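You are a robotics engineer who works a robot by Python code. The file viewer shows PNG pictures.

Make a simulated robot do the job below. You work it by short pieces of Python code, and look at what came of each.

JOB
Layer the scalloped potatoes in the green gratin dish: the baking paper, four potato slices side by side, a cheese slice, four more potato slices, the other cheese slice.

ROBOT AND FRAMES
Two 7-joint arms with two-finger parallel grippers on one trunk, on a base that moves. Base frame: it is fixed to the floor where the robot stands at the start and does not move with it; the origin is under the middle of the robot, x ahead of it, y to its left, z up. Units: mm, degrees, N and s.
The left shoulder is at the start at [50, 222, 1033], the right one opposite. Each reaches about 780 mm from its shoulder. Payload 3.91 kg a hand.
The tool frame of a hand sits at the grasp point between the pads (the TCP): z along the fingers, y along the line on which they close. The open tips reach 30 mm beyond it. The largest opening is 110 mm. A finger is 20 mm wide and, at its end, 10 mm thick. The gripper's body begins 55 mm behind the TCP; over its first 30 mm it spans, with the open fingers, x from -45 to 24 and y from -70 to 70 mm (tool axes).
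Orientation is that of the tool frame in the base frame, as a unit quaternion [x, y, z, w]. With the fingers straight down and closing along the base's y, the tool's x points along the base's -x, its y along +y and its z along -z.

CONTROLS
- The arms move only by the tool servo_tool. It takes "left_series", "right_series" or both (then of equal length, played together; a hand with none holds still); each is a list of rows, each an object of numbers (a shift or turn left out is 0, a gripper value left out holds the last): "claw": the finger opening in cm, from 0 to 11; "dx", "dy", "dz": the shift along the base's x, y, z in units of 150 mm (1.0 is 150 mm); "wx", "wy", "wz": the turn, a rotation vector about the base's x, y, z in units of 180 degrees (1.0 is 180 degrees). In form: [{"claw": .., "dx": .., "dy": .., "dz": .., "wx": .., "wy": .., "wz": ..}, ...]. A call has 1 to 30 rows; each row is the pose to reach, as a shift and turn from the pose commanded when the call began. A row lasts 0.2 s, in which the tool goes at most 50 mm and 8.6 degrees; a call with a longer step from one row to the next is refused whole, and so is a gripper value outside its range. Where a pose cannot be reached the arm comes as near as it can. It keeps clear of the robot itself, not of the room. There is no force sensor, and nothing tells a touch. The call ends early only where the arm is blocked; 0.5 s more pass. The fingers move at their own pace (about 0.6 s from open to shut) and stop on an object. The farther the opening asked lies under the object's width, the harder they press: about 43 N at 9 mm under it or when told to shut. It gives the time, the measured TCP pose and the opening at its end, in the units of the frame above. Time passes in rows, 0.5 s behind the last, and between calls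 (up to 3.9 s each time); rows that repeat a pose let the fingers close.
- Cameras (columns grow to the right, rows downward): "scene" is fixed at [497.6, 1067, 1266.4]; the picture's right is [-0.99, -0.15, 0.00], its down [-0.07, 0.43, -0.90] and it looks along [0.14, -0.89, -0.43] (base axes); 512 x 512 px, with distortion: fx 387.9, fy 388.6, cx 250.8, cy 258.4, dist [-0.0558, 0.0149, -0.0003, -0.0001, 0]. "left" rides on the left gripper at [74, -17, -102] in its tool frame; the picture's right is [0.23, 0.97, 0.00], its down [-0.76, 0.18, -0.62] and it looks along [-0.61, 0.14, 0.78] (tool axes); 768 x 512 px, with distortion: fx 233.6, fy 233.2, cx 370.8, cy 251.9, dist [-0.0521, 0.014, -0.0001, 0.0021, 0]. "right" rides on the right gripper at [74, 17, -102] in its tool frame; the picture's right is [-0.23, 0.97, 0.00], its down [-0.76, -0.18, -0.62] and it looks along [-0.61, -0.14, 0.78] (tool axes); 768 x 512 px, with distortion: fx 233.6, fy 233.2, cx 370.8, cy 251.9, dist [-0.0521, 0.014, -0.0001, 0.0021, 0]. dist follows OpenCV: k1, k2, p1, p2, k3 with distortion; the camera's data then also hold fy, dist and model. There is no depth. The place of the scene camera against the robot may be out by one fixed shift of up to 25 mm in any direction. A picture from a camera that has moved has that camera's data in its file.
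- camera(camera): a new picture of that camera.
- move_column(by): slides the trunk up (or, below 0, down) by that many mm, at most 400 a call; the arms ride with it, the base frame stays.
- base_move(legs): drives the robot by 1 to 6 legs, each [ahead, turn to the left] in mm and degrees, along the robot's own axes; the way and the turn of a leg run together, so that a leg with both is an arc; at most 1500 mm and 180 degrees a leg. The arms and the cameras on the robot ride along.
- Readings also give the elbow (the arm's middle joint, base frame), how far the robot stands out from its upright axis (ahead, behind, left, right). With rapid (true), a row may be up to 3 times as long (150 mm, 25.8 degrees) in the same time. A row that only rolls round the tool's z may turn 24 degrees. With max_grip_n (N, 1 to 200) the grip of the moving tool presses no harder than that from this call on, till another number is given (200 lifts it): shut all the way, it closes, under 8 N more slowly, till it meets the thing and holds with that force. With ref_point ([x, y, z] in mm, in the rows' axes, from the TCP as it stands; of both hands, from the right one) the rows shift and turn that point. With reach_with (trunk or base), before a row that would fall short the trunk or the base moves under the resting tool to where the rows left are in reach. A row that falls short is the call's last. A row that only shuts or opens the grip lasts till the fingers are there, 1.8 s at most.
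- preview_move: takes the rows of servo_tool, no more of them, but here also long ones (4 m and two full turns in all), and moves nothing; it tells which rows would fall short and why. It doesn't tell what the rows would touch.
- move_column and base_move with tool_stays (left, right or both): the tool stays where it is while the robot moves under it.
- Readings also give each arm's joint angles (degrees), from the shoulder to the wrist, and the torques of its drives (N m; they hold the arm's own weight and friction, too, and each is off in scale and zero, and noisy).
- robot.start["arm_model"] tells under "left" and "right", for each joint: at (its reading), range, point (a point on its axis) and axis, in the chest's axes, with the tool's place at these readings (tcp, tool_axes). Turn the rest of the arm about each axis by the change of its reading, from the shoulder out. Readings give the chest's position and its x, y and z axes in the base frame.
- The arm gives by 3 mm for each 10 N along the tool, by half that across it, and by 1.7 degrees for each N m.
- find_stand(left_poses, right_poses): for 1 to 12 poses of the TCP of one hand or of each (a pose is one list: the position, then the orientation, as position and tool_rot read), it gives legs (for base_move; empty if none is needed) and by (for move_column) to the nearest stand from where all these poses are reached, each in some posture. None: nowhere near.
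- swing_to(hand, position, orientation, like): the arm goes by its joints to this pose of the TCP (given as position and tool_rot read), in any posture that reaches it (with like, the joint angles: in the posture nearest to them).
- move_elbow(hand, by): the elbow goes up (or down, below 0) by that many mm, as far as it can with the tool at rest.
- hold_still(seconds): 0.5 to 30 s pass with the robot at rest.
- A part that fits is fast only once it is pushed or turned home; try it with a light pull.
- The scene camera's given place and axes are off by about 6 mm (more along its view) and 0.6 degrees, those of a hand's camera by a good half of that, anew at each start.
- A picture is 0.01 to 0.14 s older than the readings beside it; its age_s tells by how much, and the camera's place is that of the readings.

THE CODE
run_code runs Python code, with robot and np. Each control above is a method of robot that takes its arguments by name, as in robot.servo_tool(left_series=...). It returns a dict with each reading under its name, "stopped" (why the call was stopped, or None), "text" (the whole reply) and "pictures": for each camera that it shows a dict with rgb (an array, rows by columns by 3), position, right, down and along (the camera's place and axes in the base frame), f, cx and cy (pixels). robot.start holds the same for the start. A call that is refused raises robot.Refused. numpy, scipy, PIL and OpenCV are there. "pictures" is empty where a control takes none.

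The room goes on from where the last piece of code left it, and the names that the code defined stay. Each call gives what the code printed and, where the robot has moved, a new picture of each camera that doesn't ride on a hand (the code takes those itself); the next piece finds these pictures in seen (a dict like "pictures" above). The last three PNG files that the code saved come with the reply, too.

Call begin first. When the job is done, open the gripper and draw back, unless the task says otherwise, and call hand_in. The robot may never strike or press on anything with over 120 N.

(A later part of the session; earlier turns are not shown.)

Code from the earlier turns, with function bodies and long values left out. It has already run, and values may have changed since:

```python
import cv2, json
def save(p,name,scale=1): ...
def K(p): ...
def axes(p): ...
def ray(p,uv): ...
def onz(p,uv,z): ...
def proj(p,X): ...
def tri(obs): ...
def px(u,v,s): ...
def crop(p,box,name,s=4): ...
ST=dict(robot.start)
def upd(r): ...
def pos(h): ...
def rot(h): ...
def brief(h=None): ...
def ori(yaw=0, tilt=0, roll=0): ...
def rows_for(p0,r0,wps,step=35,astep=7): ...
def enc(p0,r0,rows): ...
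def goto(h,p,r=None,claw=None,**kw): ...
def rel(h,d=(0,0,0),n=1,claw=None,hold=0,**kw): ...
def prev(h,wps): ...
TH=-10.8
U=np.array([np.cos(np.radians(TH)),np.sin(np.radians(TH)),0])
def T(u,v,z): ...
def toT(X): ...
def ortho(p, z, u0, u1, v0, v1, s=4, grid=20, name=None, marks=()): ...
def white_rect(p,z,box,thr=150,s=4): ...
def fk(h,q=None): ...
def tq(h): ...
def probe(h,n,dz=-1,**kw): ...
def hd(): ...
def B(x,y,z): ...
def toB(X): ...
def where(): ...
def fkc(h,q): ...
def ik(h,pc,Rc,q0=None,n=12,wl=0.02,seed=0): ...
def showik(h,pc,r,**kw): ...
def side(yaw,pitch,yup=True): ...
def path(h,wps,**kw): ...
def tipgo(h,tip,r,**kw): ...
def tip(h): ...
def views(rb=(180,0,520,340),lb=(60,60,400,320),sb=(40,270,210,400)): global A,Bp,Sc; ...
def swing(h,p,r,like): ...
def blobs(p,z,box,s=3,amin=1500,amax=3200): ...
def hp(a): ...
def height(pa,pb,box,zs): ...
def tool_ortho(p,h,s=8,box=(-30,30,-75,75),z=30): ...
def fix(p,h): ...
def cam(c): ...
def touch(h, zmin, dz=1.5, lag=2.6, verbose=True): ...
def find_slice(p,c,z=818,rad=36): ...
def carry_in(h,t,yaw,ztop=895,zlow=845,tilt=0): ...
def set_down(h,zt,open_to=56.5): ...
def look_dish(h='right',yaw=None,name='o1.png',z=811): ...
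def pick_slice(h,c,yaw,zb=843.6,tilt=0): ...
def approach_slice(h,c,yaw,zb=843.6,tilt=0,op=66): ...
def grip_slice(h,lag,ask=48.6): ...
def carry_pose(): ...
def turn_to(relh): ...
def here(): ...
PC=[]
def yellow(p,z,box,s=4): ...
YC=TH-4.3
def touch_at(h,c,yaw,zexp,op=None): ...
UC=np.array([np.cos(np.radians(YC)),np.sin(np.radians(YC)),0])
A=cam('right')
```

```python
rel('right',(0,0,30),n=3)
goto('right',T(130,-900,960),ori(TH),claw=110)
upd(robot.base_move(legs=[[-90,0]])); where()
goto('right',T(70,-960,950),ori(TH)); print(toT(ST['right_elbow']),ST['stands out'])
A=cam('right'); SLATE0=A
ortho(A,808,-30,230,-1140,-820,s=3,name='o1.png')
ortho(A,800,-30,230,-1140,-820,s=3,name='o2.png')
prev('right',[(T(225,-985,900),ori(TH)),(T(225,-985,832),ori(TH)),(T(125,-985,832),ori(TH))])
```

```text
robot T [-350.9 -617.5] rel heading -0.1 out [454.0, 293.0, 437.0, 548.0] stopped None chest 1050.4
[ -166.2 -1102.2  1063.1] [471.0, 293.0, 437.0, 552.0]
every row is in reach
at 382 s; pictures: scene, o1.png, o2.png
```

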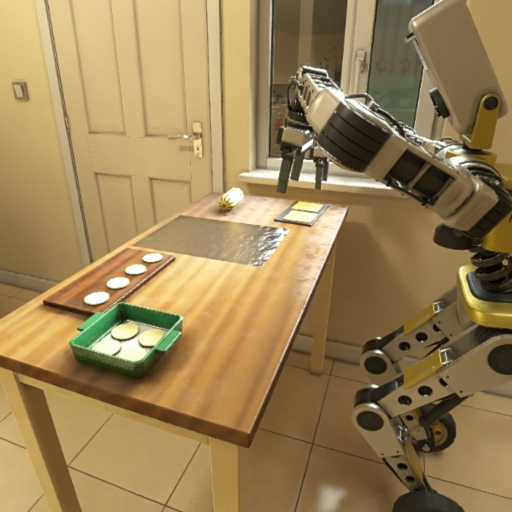

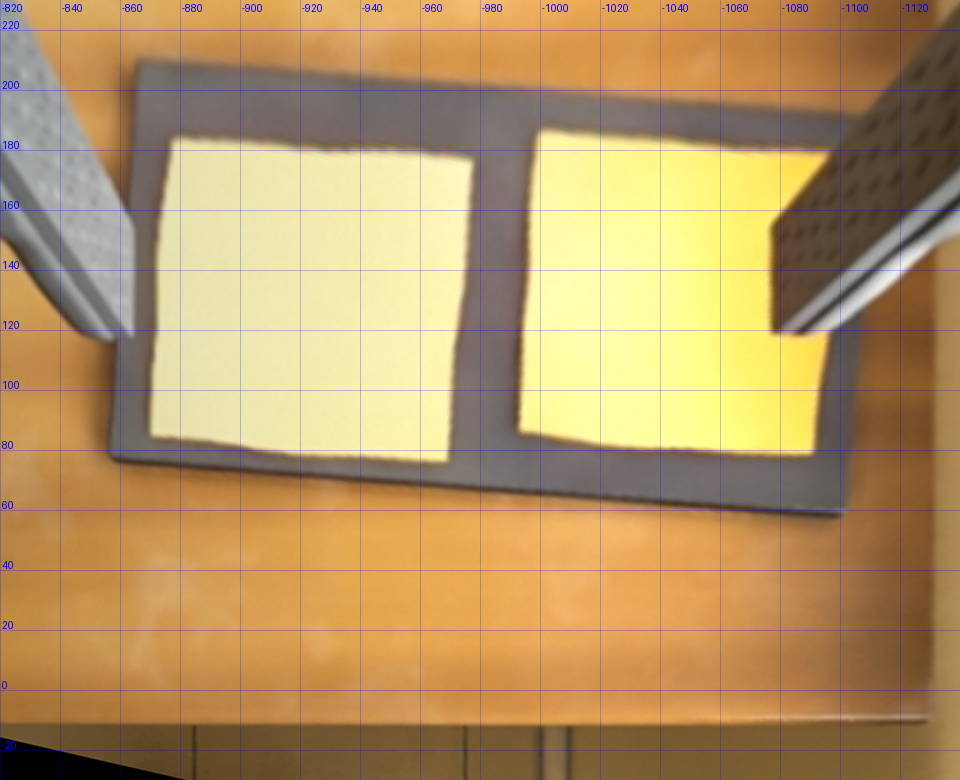

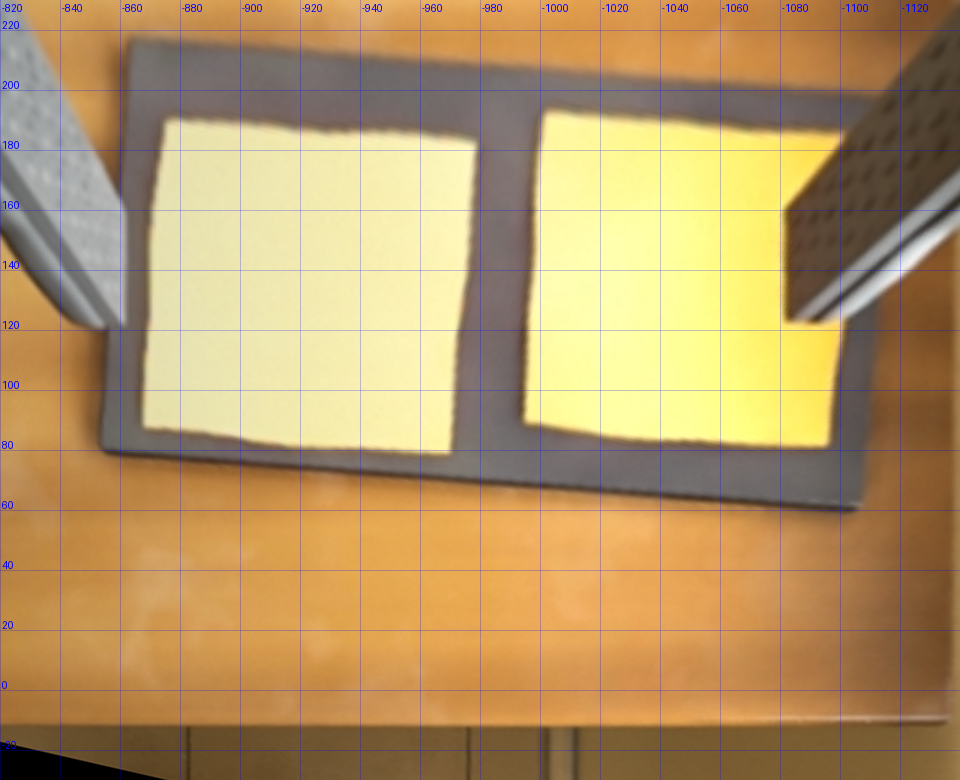

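```python
goto('right',T(224,-988,900),ori(TH),claw=104)
goto('right',T(224,-988,850),ori(TH),step=15)
goto('right',T(224,-988,833),ori(TH),step=5); print(toT(pos('right')),toT(ST['right_elbow']),ST['stands out'])
goto('right',T(180,-988,833),ori(TH),step=4); print(toT(pos('right')))
A=cam('right'); ortho(A,808,-30,230,-1140,-820,s=3,name='o1.png')
```

```text
[ 223.1 -987.3  834.8] [  -62.8 -1014.9  1029.8] [620.0, 293.0, 437.0, 462.0]
[ 181.4 -989.2  831.5]
at 388 s; pictures: scene, o1.png
```

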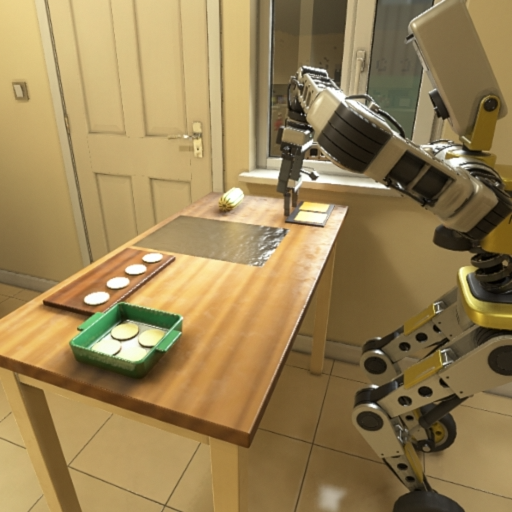

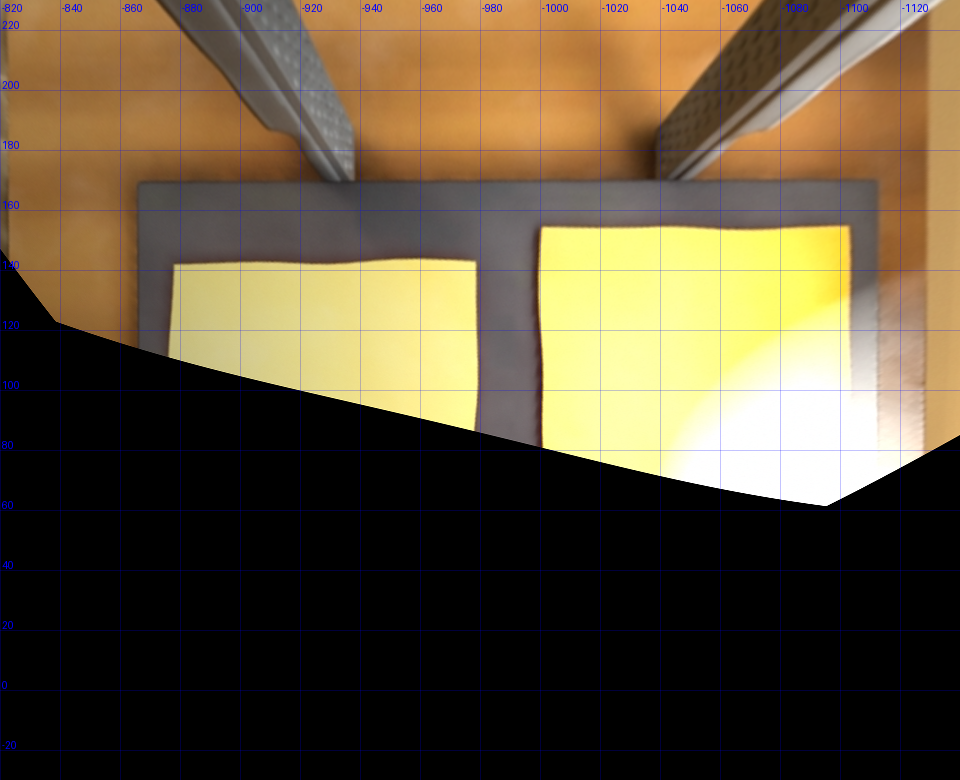

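```python
goto('right',T(129,-988,832.5),ori(TH),step=4); print(toT(pos('right')))
rel('right',4*U); rel('right',(0,0,40),n=3)
print(touch_at('right',(38,-928),TH,841,40)); print(toT(ST['right_elbow']),ST['stands out'])
A=cam('right'); ortho(A,810,-60,130,-1030,-830,s=4,grid=10,name='o1.png')
```

```text
[ 127.6 -987.2  833.2]
touch [np.float64(843.5), np.float64(842.2), np.float64(842.2), np.float64(841.6)] cmd 838.3
(np.float64(841.6), np.float64(3.300000000000068))
[ -183.4 -1111.2  1033.3] [454.0, 293.0, 438.0, 560.0]
at 398 s; pictures: scene, o1.png
```

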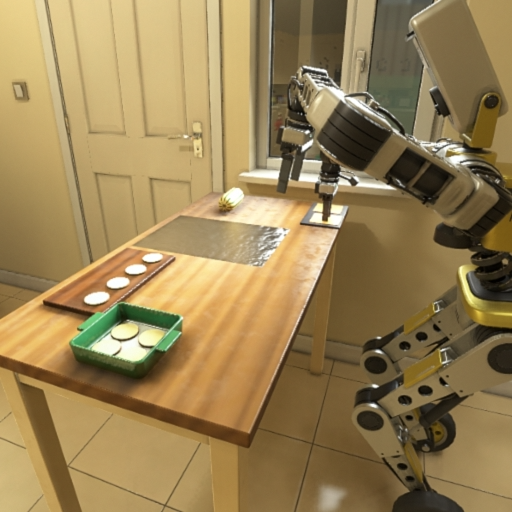

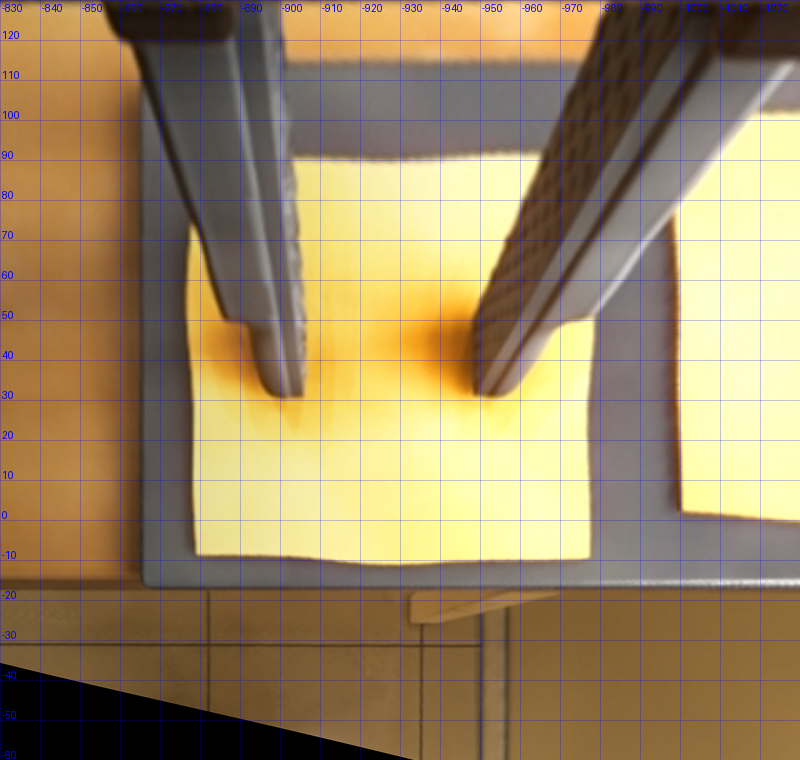

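```python
rel('right',-30*U+np.array([0,0,0.5]),n=9,hold=1); print(toT(pos('right')))
rel('right',(0,0,25),n=4)
goto('right',T(0,-900,910),ori(TH),claw=110); print(toT(ST['right_elbow']),ST['stands out'])
A=cam('right'); ortho(A,811,-60,130,-1030,-830,s=4,grid=10,name='o1.png')
crop(cam('scene'),(280,170,380,250),'s.png',8)
```

```text
[   9.3 -926.4  841.2]
[ -187.3 -1114.1  1051.1] [454.0, 293.0, 438.0, 563.0]
at 402 s; pictures: scene, o1.png, s.png
```

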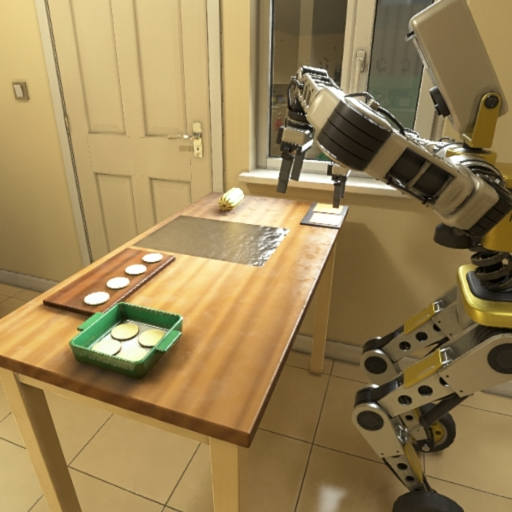

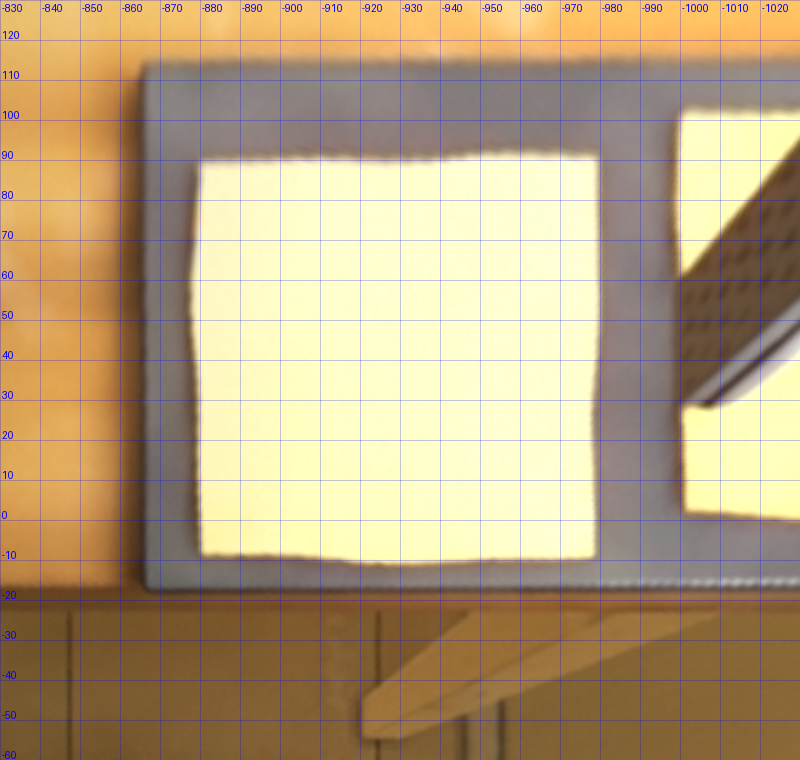

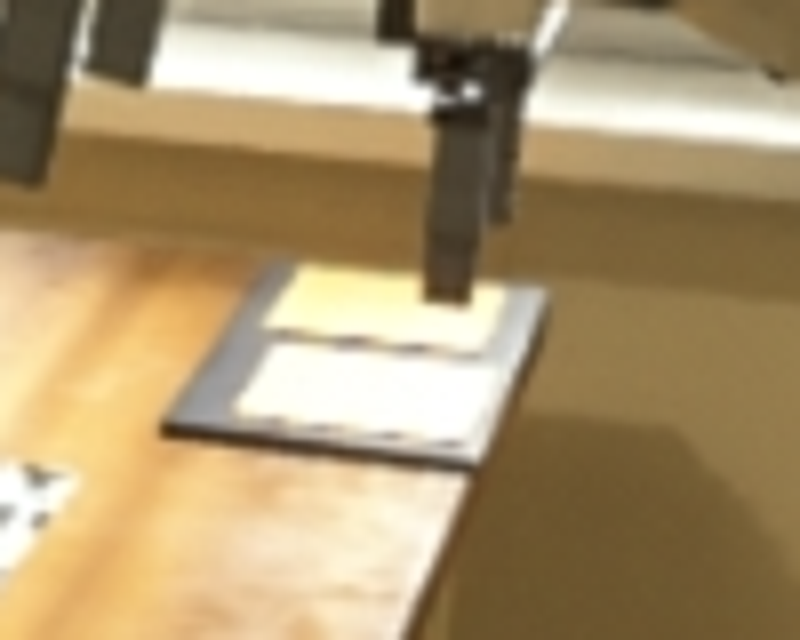

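```python
print(touch_at('right',(40,-928),TH,841,40))
t0=tq('right'); rel('right',(0,0,-1.3),hold=1); print(toT(pos('right')),tq('right')-t0)
rel('right',-12*U,n=4,hold=1); print(toT(pos('right')))
A=cam('right'); ortho(A,811,-60,130,-1030,-830,s=4,grid=10,name='o1.png')
```

```text
touch [np.float64(843.7), np.float64(843.1), np.float64(841.1), np.float64(840.3), np.float64(840.1), np.float64(840.1)] cmd 836.3
(np.float64(840.1), np.float64(3.7999999999999545))
[  42.  -927.1  840.1] [ 0.2 -0.3 -0.5 -0.1  0.1 -0.1 -0. ]
[  33.4 -926.9  839.6]
at 411 s; pictures: scene, o1.png
```

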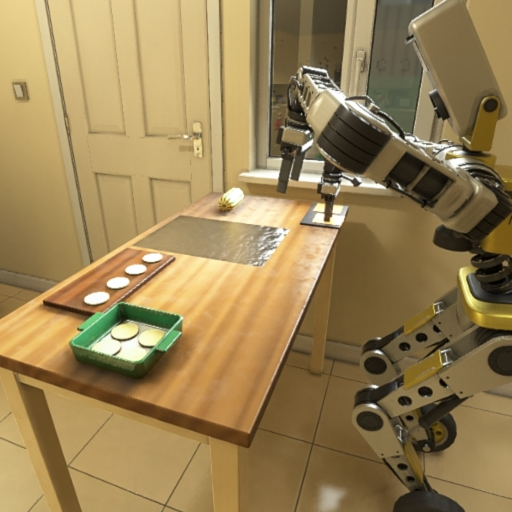

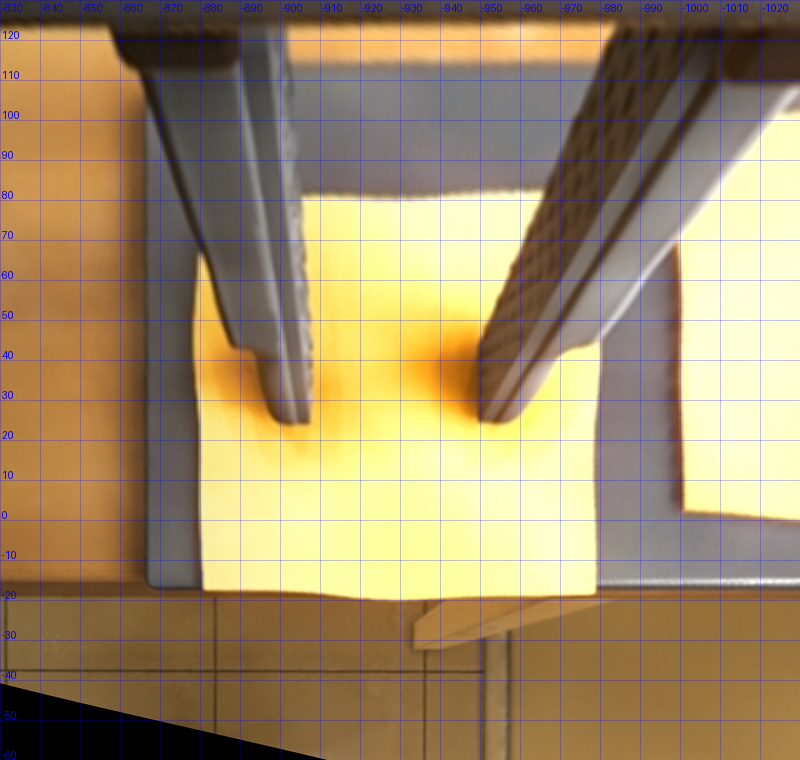

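```python
rel('right',(0,0,1.5))
rel('right',-20*U,n=7,hold=1); print(toT(pos('right')))
rel('right',(0,0,28),n=4)
goto('right',T(0,-900,910),ori(TH),claw=110)
A=cam('right'); ortho(A,811,-60,130,-1030,-830,s=4,grid=10,name='o1.png')
crop(cam('scene'),(280,170,380,250),'s.png',8)
```

```text
[  13.3 -927.3  840.1]
at 415 s; pictures: scene, o1.png, s.png
```

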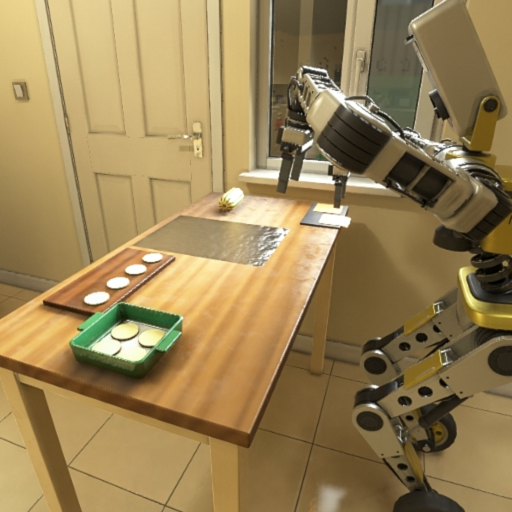

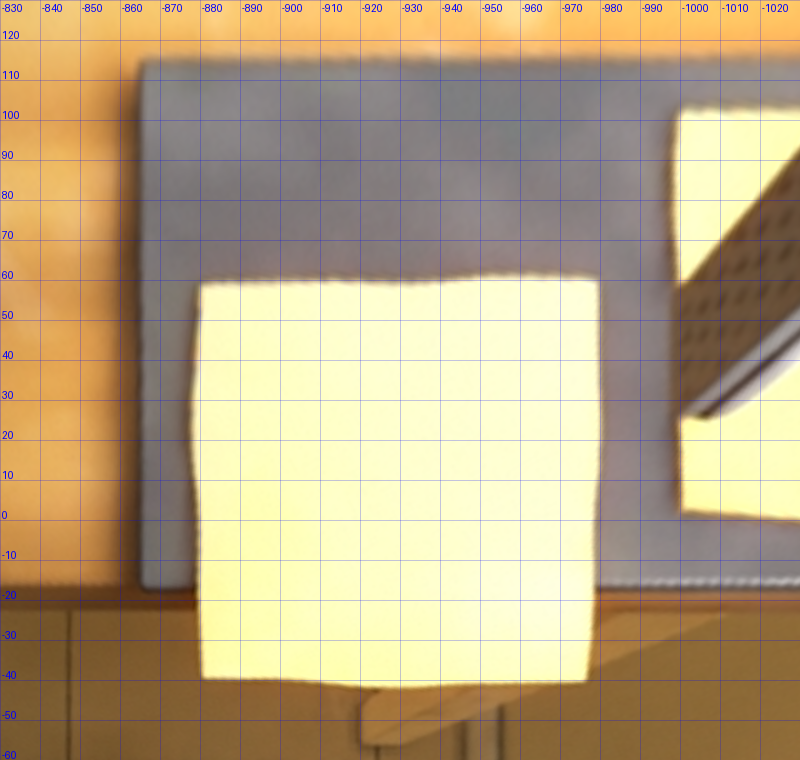

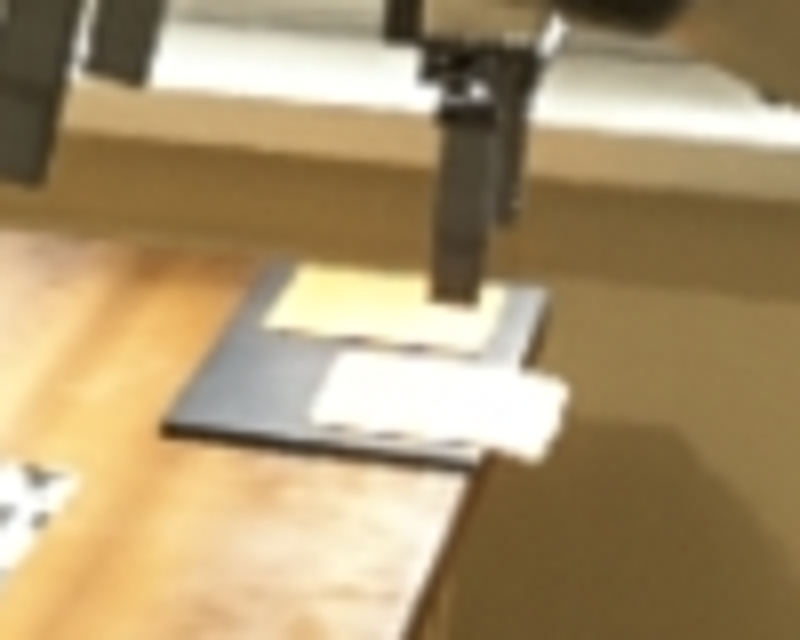

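```python
goto('right',T(40,-860,980),ori(TH),claw=36)
upd(robot.base_move(legs=[[-150,0]])); where()
showik('right',toB(T(-100,-900,880))-[0,0,ST['chest position'][2]],side(0,15))
swing('right',T(-100,-900,880),side(TH,15),[5,25,-25,133,-25,-60,135])
print(toT(ST['right_elbow']))
```

```text
robot T [-498.7 -616.6] rel heading -0.1 out [454.0, 293.0, 437.0, 528.0] stopped None chest 1052.8

REFUSED it found no way there; nothing moved
right [ 291.1 -141.2  981.8] w 41.9 z [-0.002, 0.004, -1.0] y [0.189, 0.982, 0.004] q [98.0, 57.1, -76.3, 110.8, 101.9, -107.2, 55.9] el [84.2, -322.8, 1082.2]
base [-49.4, 172.8, -10.9] chest [-51.0, 173.2, 1052.8] stopped None t 418.7
[ -274.6 -1078.4  1082.2]
at 419 s; pictures: scene
```

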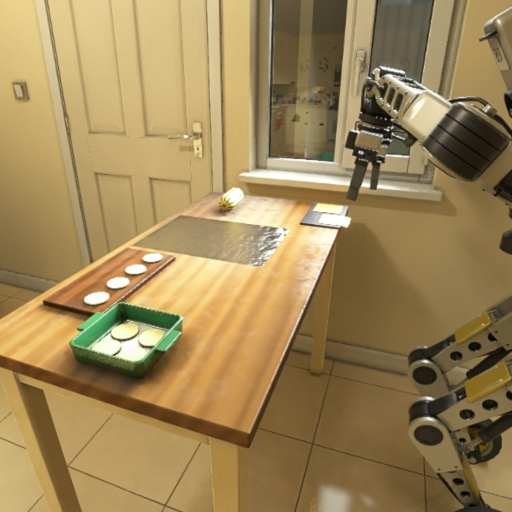

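```python
def cb(p): return toB(p)-[0,0,ST['chest position'][2]]
showik('right',cb(T(0,-880,920)),side(0,15))
showik('right',cb(T(-90,-929,809)),side(0,0))
swing('right',T(0,-880,920),side(TH,15),[25,25,-35,125,-10,-65,135])
print(toT(ST['right_elbow']))
```

```text
right [14.0, 48.0, -19.0, 131.0, 4.0, -59.0, 139.0] margin 13 elbow [ 115.7 -440.4 -192.4] e 0.1
right [8.0, 15.0, 2.0, 131.0, 8.0, -63.0, 99.0] margin 13 elbow [ 109.  -299.2 -282. ] e 0.0
right [9.0, 5.0, 7.0, 131.0, 9.0, -65.0, 88.0] margin 13 elbow [ 113.7 -252.4 -289.8] e 0.0
right [96.0, 70.0, -116.0, 131.0, -4.0, -59.0, -169.0] margin 3 elbow [ 169.1 -495.6    3.6] e 0.0

right [4.0, 75.0, -56.0, 124.0, 115.0, 60.0, 34.0] margin 20 elbow [  67.9 -505.3  -92.3] e 0.0
right [52.0, 77.0, -109.0, 124.0, -62.0, -71.0, -140.0] margin 20 elbow [ 114.6 -507.3  -59. ] e 0.0
right [16.0, 77.0, -70.0, 124.0, -64.0, -63.0, -144.0] margin 20 elbow [  81.4 -507.2  -82.1] e 0.0
right [-5.0, 73.0, -46.0, 124.0, -66.0, -57.0, -148.0] margin 20 elbow [  55.9 -502.6 -101.5] e 0.0
right [-27.0, 9.0, 14.0, 124.0, -129.0, 11.0, -126.0] margin 20 elbow [ -65.6 -272.8 -270.2] e 0.0

right [ 390.9 -178.9  920.1] w 35.7 z [0.948, -0.184, -0.261] y [0.256, -0.051, 0.965] q [31.3, 64.7, -43.0, 130.1, 0.5, -58.3, 161.5] el [-11.3, -328.4, 942.4]
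base [-49.6, 172.8, -10.9] chest [-51.0, 173.3, 1053.0] stopped None t 421.6
[ -367.4 -1101.8   942.4]
at 422 s; pictures: scene
```

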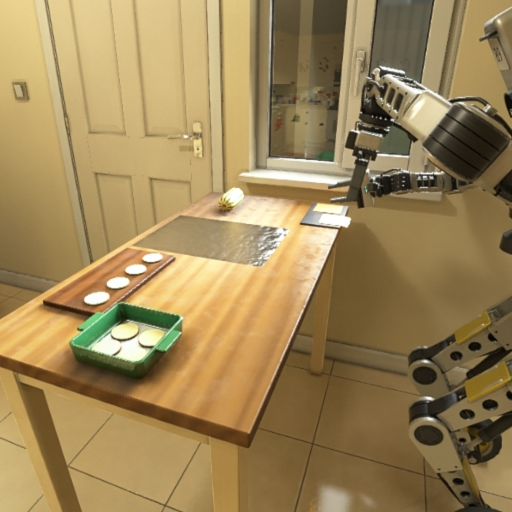

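```python
A=cam('right'); save(A,'r.png',1.5)
Sc=cam('scene'); crop(Sc,(220,150,460,230),'s.png',5)
```

```text
at 422 s; pictures: r.png, s.png
```

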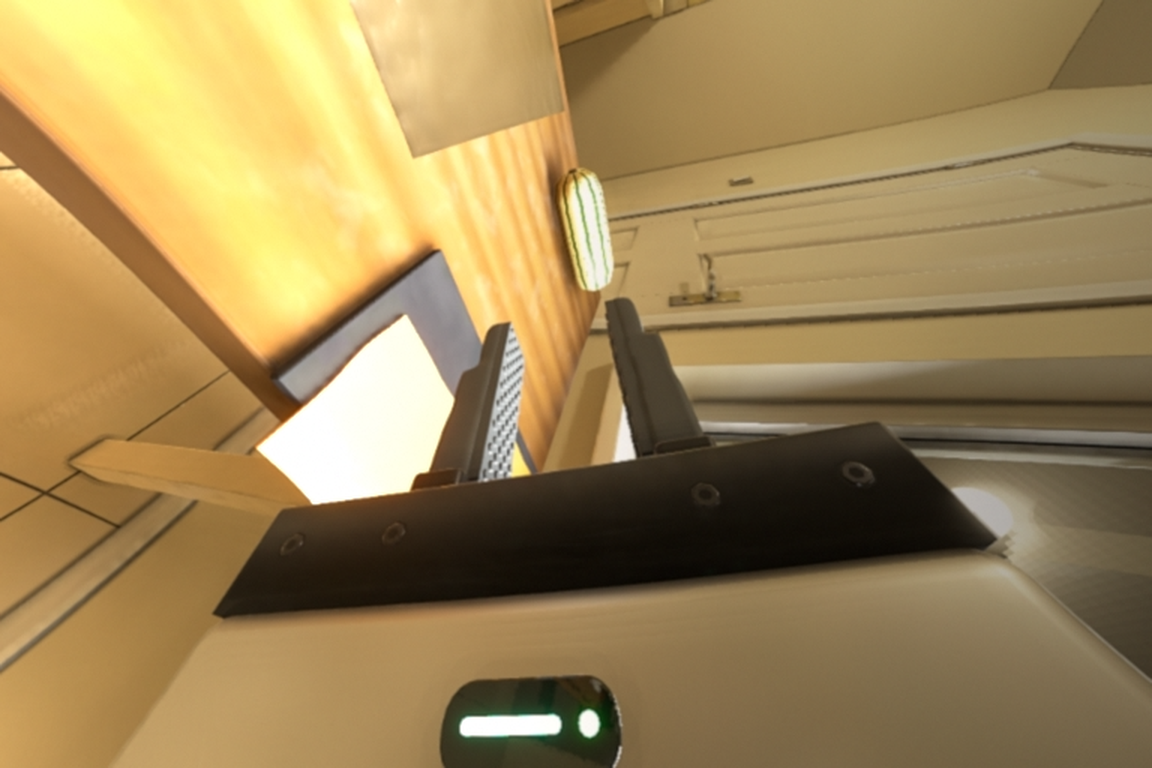

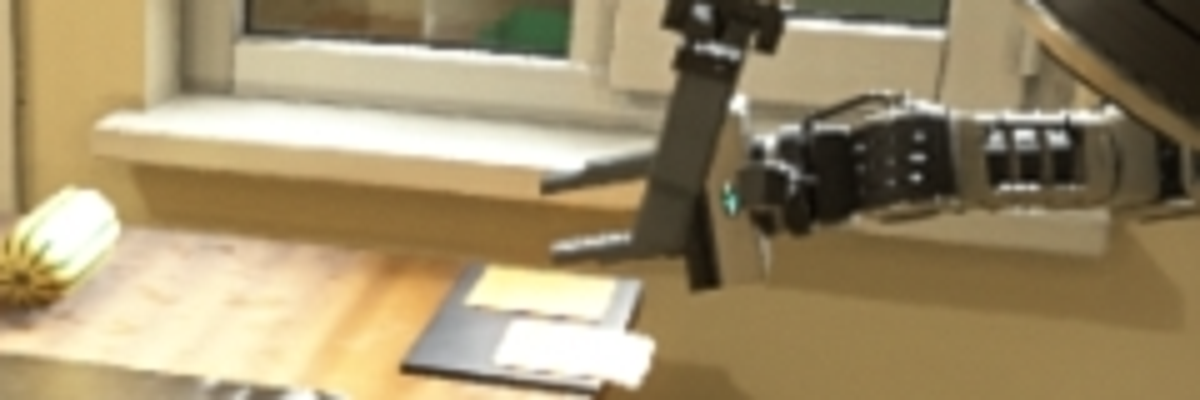

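```python
upd(robot.move_elbow(hand='right',by=-130)); print(toT(ST['right_elbow'])); brief('right')
wp=[(T(-40,-900,900),side(TH,5)),(T(-95,-929,870),side(TH,0)),(T(-95,-929,809),side(TH,0)),(T(-53,-929,809),side(TH,0)),(T(-53,-929,900),side(TH,0))]
prev('right',wp)
path('right',wp[:3],step=20); brief('right'); print(toT(ST['right_elbow']),tip('right'))
A=cam('right'); crop(A,(230,80,530,330),'r.png',4)
```

```text
[ -393.1 -1004.7   811.4]
right [ 390.8 -178.9  919.8] w 35.7 z [0.948, -0.182, -0.261] y [0.256, -0.048, 0.965] q [9.4, 34.3, -8.4, 130.2, 6.5, -60.5, 121.5] el [-18.4, -228.2, 811.4]
base [-49.6, 172.8, -10.9] chest [-51.1, 173.2, 1052.6] stopped None t 423.1
every row is in reach
right [ 290.2 -210.1  809.1] w 35.7 z [0.983, -0.183, 0.004] y [-0.004, 0.0, 1.0] q [-29.7, 19.4, 9.3, 124.1, -9.5, -6.0, 120.9] el [-183.1, -129.4, 800.0]
base [-49.6, 172.8, -10.9] chest [-51.1, 173.2, 1052.6] stopped None t 426.2
[-573.4 -938.5  800. ] [ -63.4 -928.9  809.2]
at 426 s; pictures: scene, r.png
```

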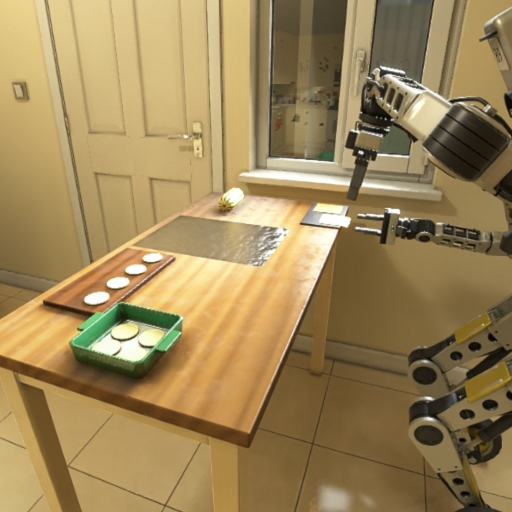

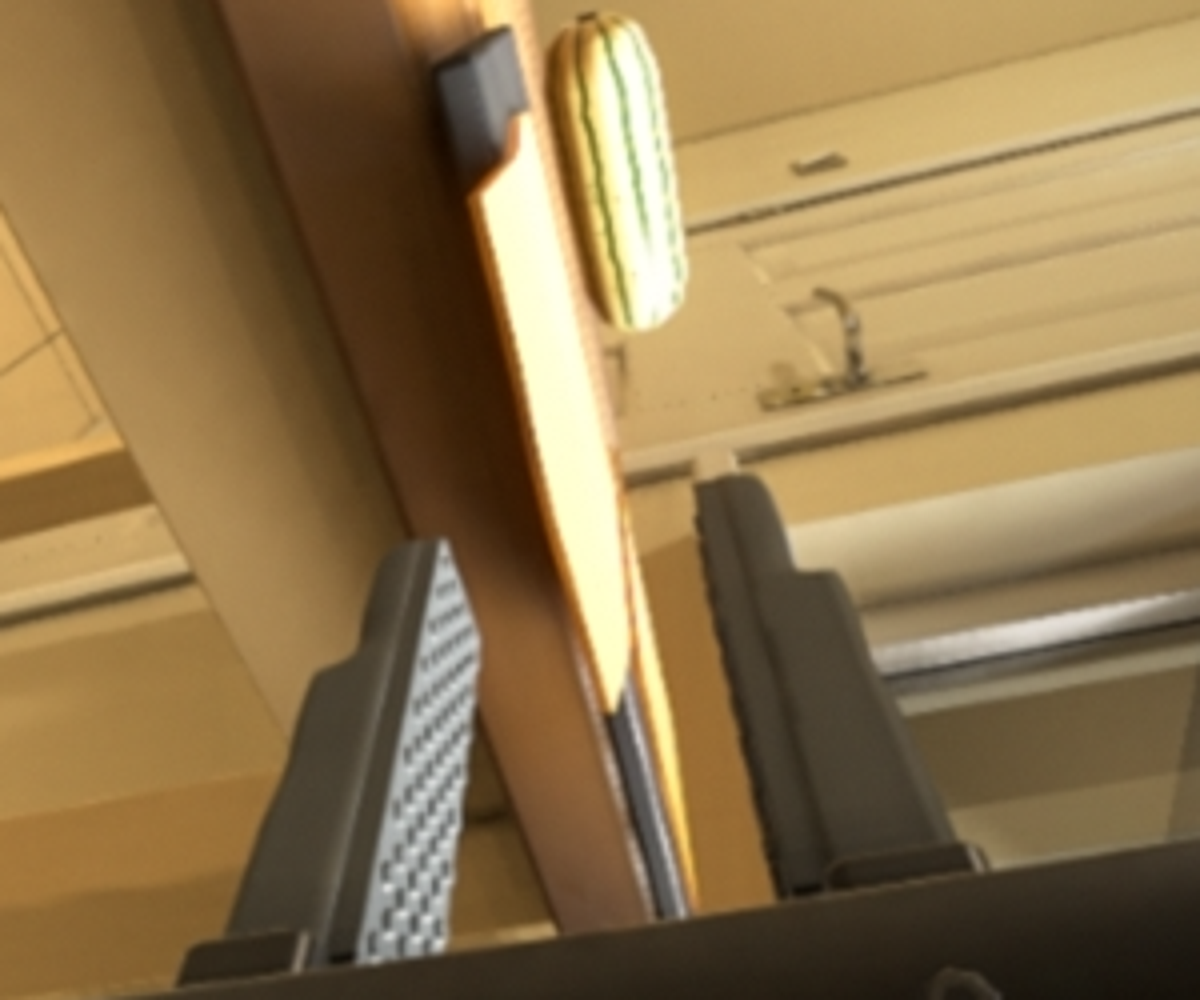

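```python
tipgo('right',T(-22.5,-929,809),side(TH,0),step=8); print(tip('right'))
rel('right',claw=9,hold=1,max_grip_n=20); print(ST['right_width'])
rel('right',claw=1.5,hold=3,max_grip_n=6); print(ST['right_width'])
A=cam('right'); crop(A,(230,40,530,330),'a.png',3)
rel('right',np.array([0,0,20])+3*U,n=5,hold=1); print(ST['right_width'],tip('right'))
A=cam('right'); crop(A,(230,40,530,330),'r.png',3)
```

```text
[ -24.1 -929.9  807.8]
11.8
2.1
2.1 [ -20.6 -929.5  829.1]
at 433 s; pictures: scene, a.png, r.png
```

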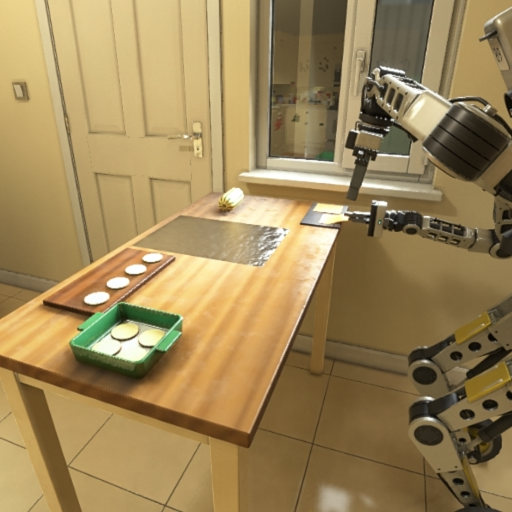

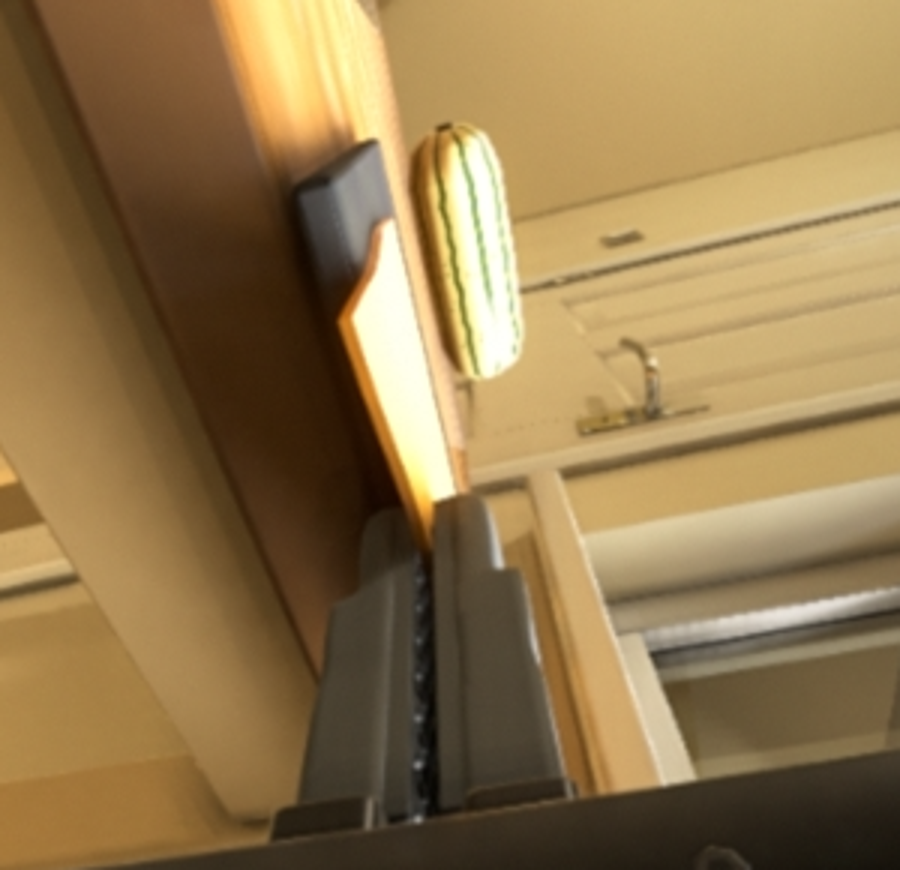

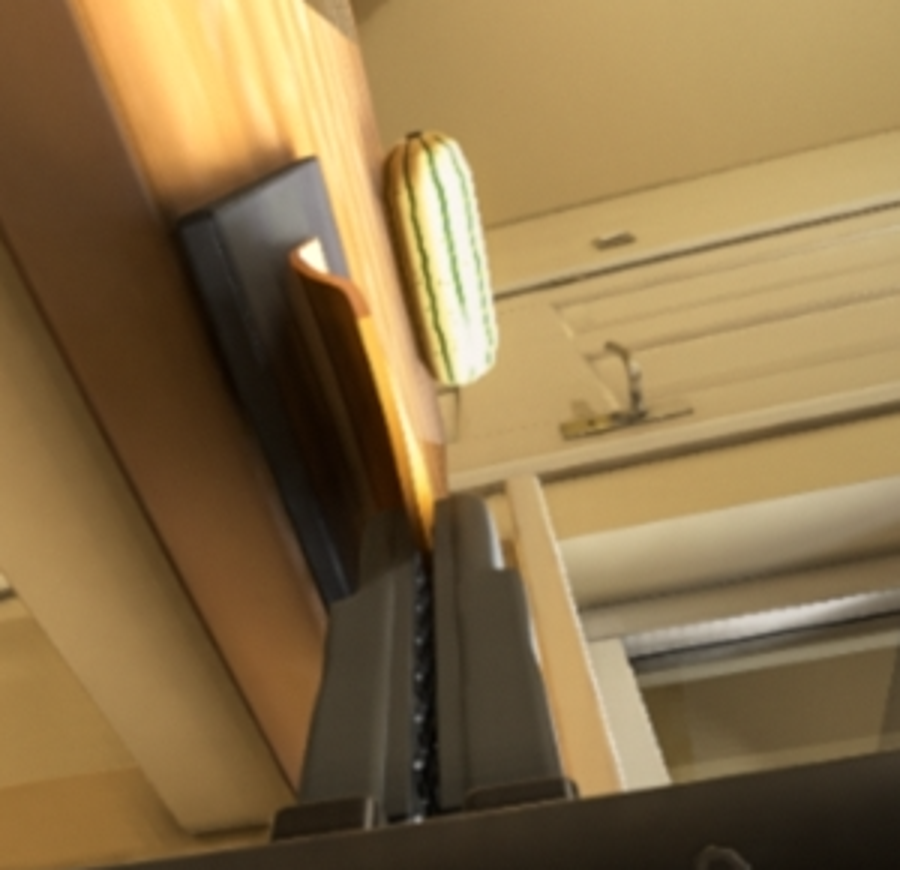

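```python
def tp(t,r): return (np.array(t)-30*r.as_matrix()[:,2],r)
path('right',[tp(T(0,-929,865),side(TH,15)),tp(T(25,-925,920),side(TH,30))],step=10,astep=3); brief('right'); print(tip('right'))
goto('left',T(30,-700,930),ori(TH-50,30)); brief('left')
A=cam('right'); save(A,'r.png',1.5); Bp=cam('left'); save(Bp,'l.png',1.5)
```

```text
right [ 382.2 -223.9  933.9] w 2.1 z [0.851, -0.163, -0.5] y [0.491, -0.096, 0.866] q [19.8, 50.8, -8.2, 126.6, 31.0, -73.0, 124.2] el [-4.9, -294.0, 880.3]
base [-49.6, 172.8, -10.9] chest [-51.2, 173.2, 1053.2] stopped None t 435.8
[  25.6 -925.4  918.9]
left [454.9  -5.3 929.7] w 110.0 z [0.244, -0.44, -0.864] y [0.876, 0.483, 0.002] q [97.7, 9.5, -92.6, 77.9, 87.4, -61.8, 20.6] el [335.6, 352.4, 1091.0]
base [-49.6, 172.8, -10.9] chest [-52.0, 174.4, 1051.5] stopped None t 438.3
at 439 s; pictures: scene, r.png, l.png
```

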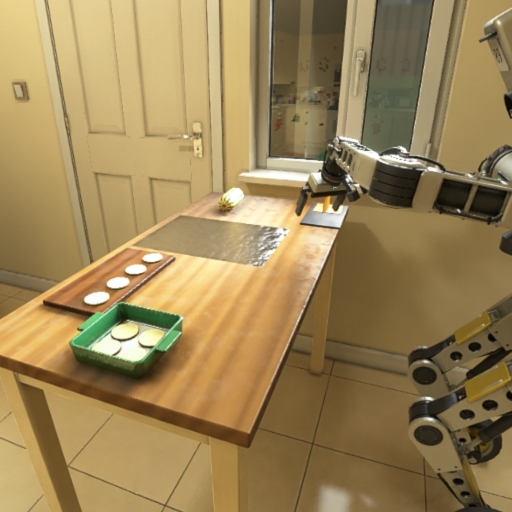

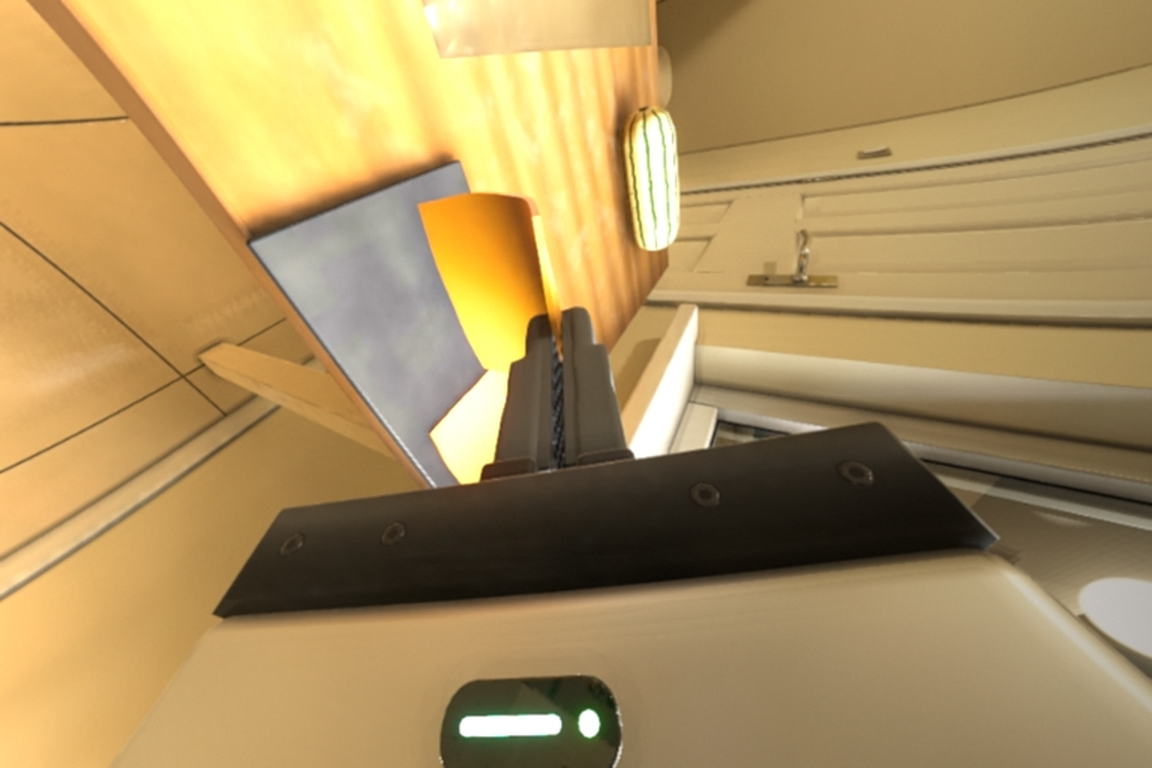

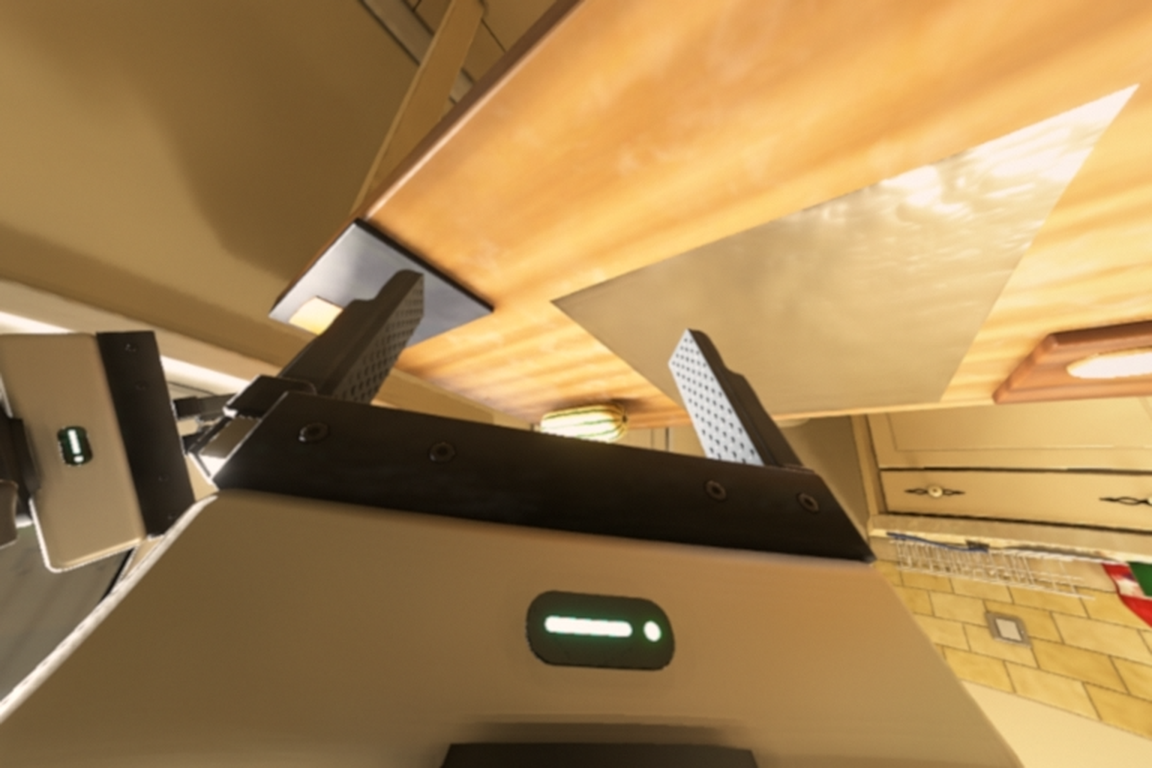

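```python
def on_toolx(p,h,uv,x):
    M=rot(h).as_matrix();d=M.T@ray(p,uv);o=M.T@(p['position']-pos(h));t=(x-o[0])/d[0]
    return toT(pos(h)+M@(o+t*d))
print(on_toolx(A,'right',px(487,371,1.5),-49),on_toolx(A,'right',px(419,204,1.5),50),tip('right'))
CH0=A
goto('left',B(430,200,1060),ori(hd(),10))
goto('right',B(520,-140,990),side(hd(),35),step=15,astep=3); where()
upd(robot.base_move(legs=[[float(-362-here()[0]),0],[0,90]])); where()
A=cam('right'); crop(A,(230,40,530,330),'a.png',3); print(ST['right_width'])
```

```text
[  40.9 -974.1  841.4] [  52.6 -875.1  831.1] [  24.9 -925.2  920.9]
robot T [-498.9 -616.6] rel heading -0.1 out [551.0, 293.0, 484.0, 394.0] stopped None chest 1054.2
robot T [-361.9 -617.6] rel heading 91.5 out [552.0, 293.0, 483.0, 395.0] stopped None chest 1051.9
2.1
at 451 s; pictures: scene, a.png
```

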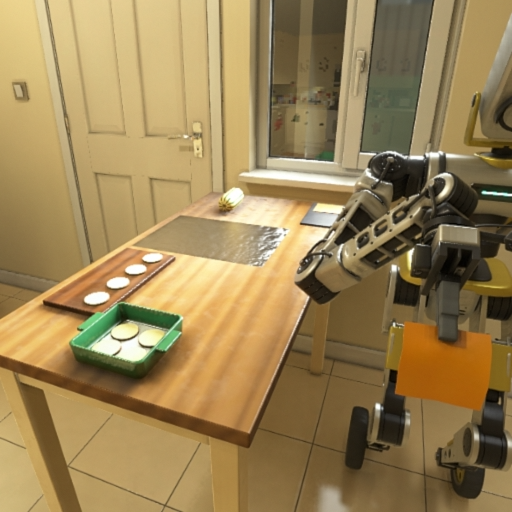

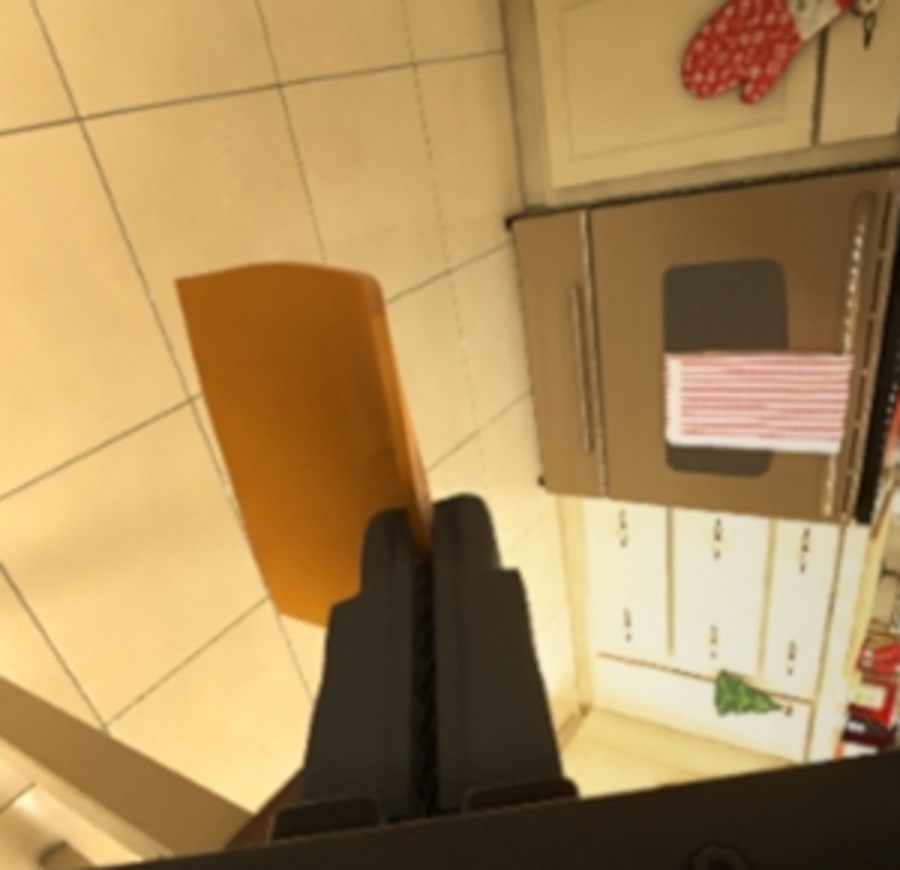

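```python
goto('left',B(430,135,1080),ori(hd(),10)); where()
upd(robot.base_move(legs=[[0,turn_to(90)],[float(-20-here()[1]),0],[0,-90]])); where()
upd(robot.base_move(legs=[[0,turn_to(0)],[float(-315-here()[0]),0]])); where()
prev('right',[tp(T(290,-106,930),side(TH,40)),tp(T(290,-106,880),side(TH,45)),tp(T(232,-106,831),side(TH,50))])
A=cam('right'); save(A,'r.png',1.5); print(ST['right_width'],tip('right'),toT(pos('left')))
```

```text
robot T [-361.9 -617.6] rel heading 91.5 out [552.0, 293.0, 440.0, 395.0] stopped None chest 1051.9
robot T [-358.8  -14.3] rel heading 0.8 out [552.0, 293.0, 440.0, 394.0] stopped None chest 1052.7
robot T [-314.6  -11. ] rel heading -0.3 out [552.0, 293.0, 440.0, 394.0] stopped None chest 1052.6
every row is in reach
2.1 [ 228.7 -153.3  971.8] [ 113.6  121.8 1078.5]
at 463 s; pictures: scene, r.png
```

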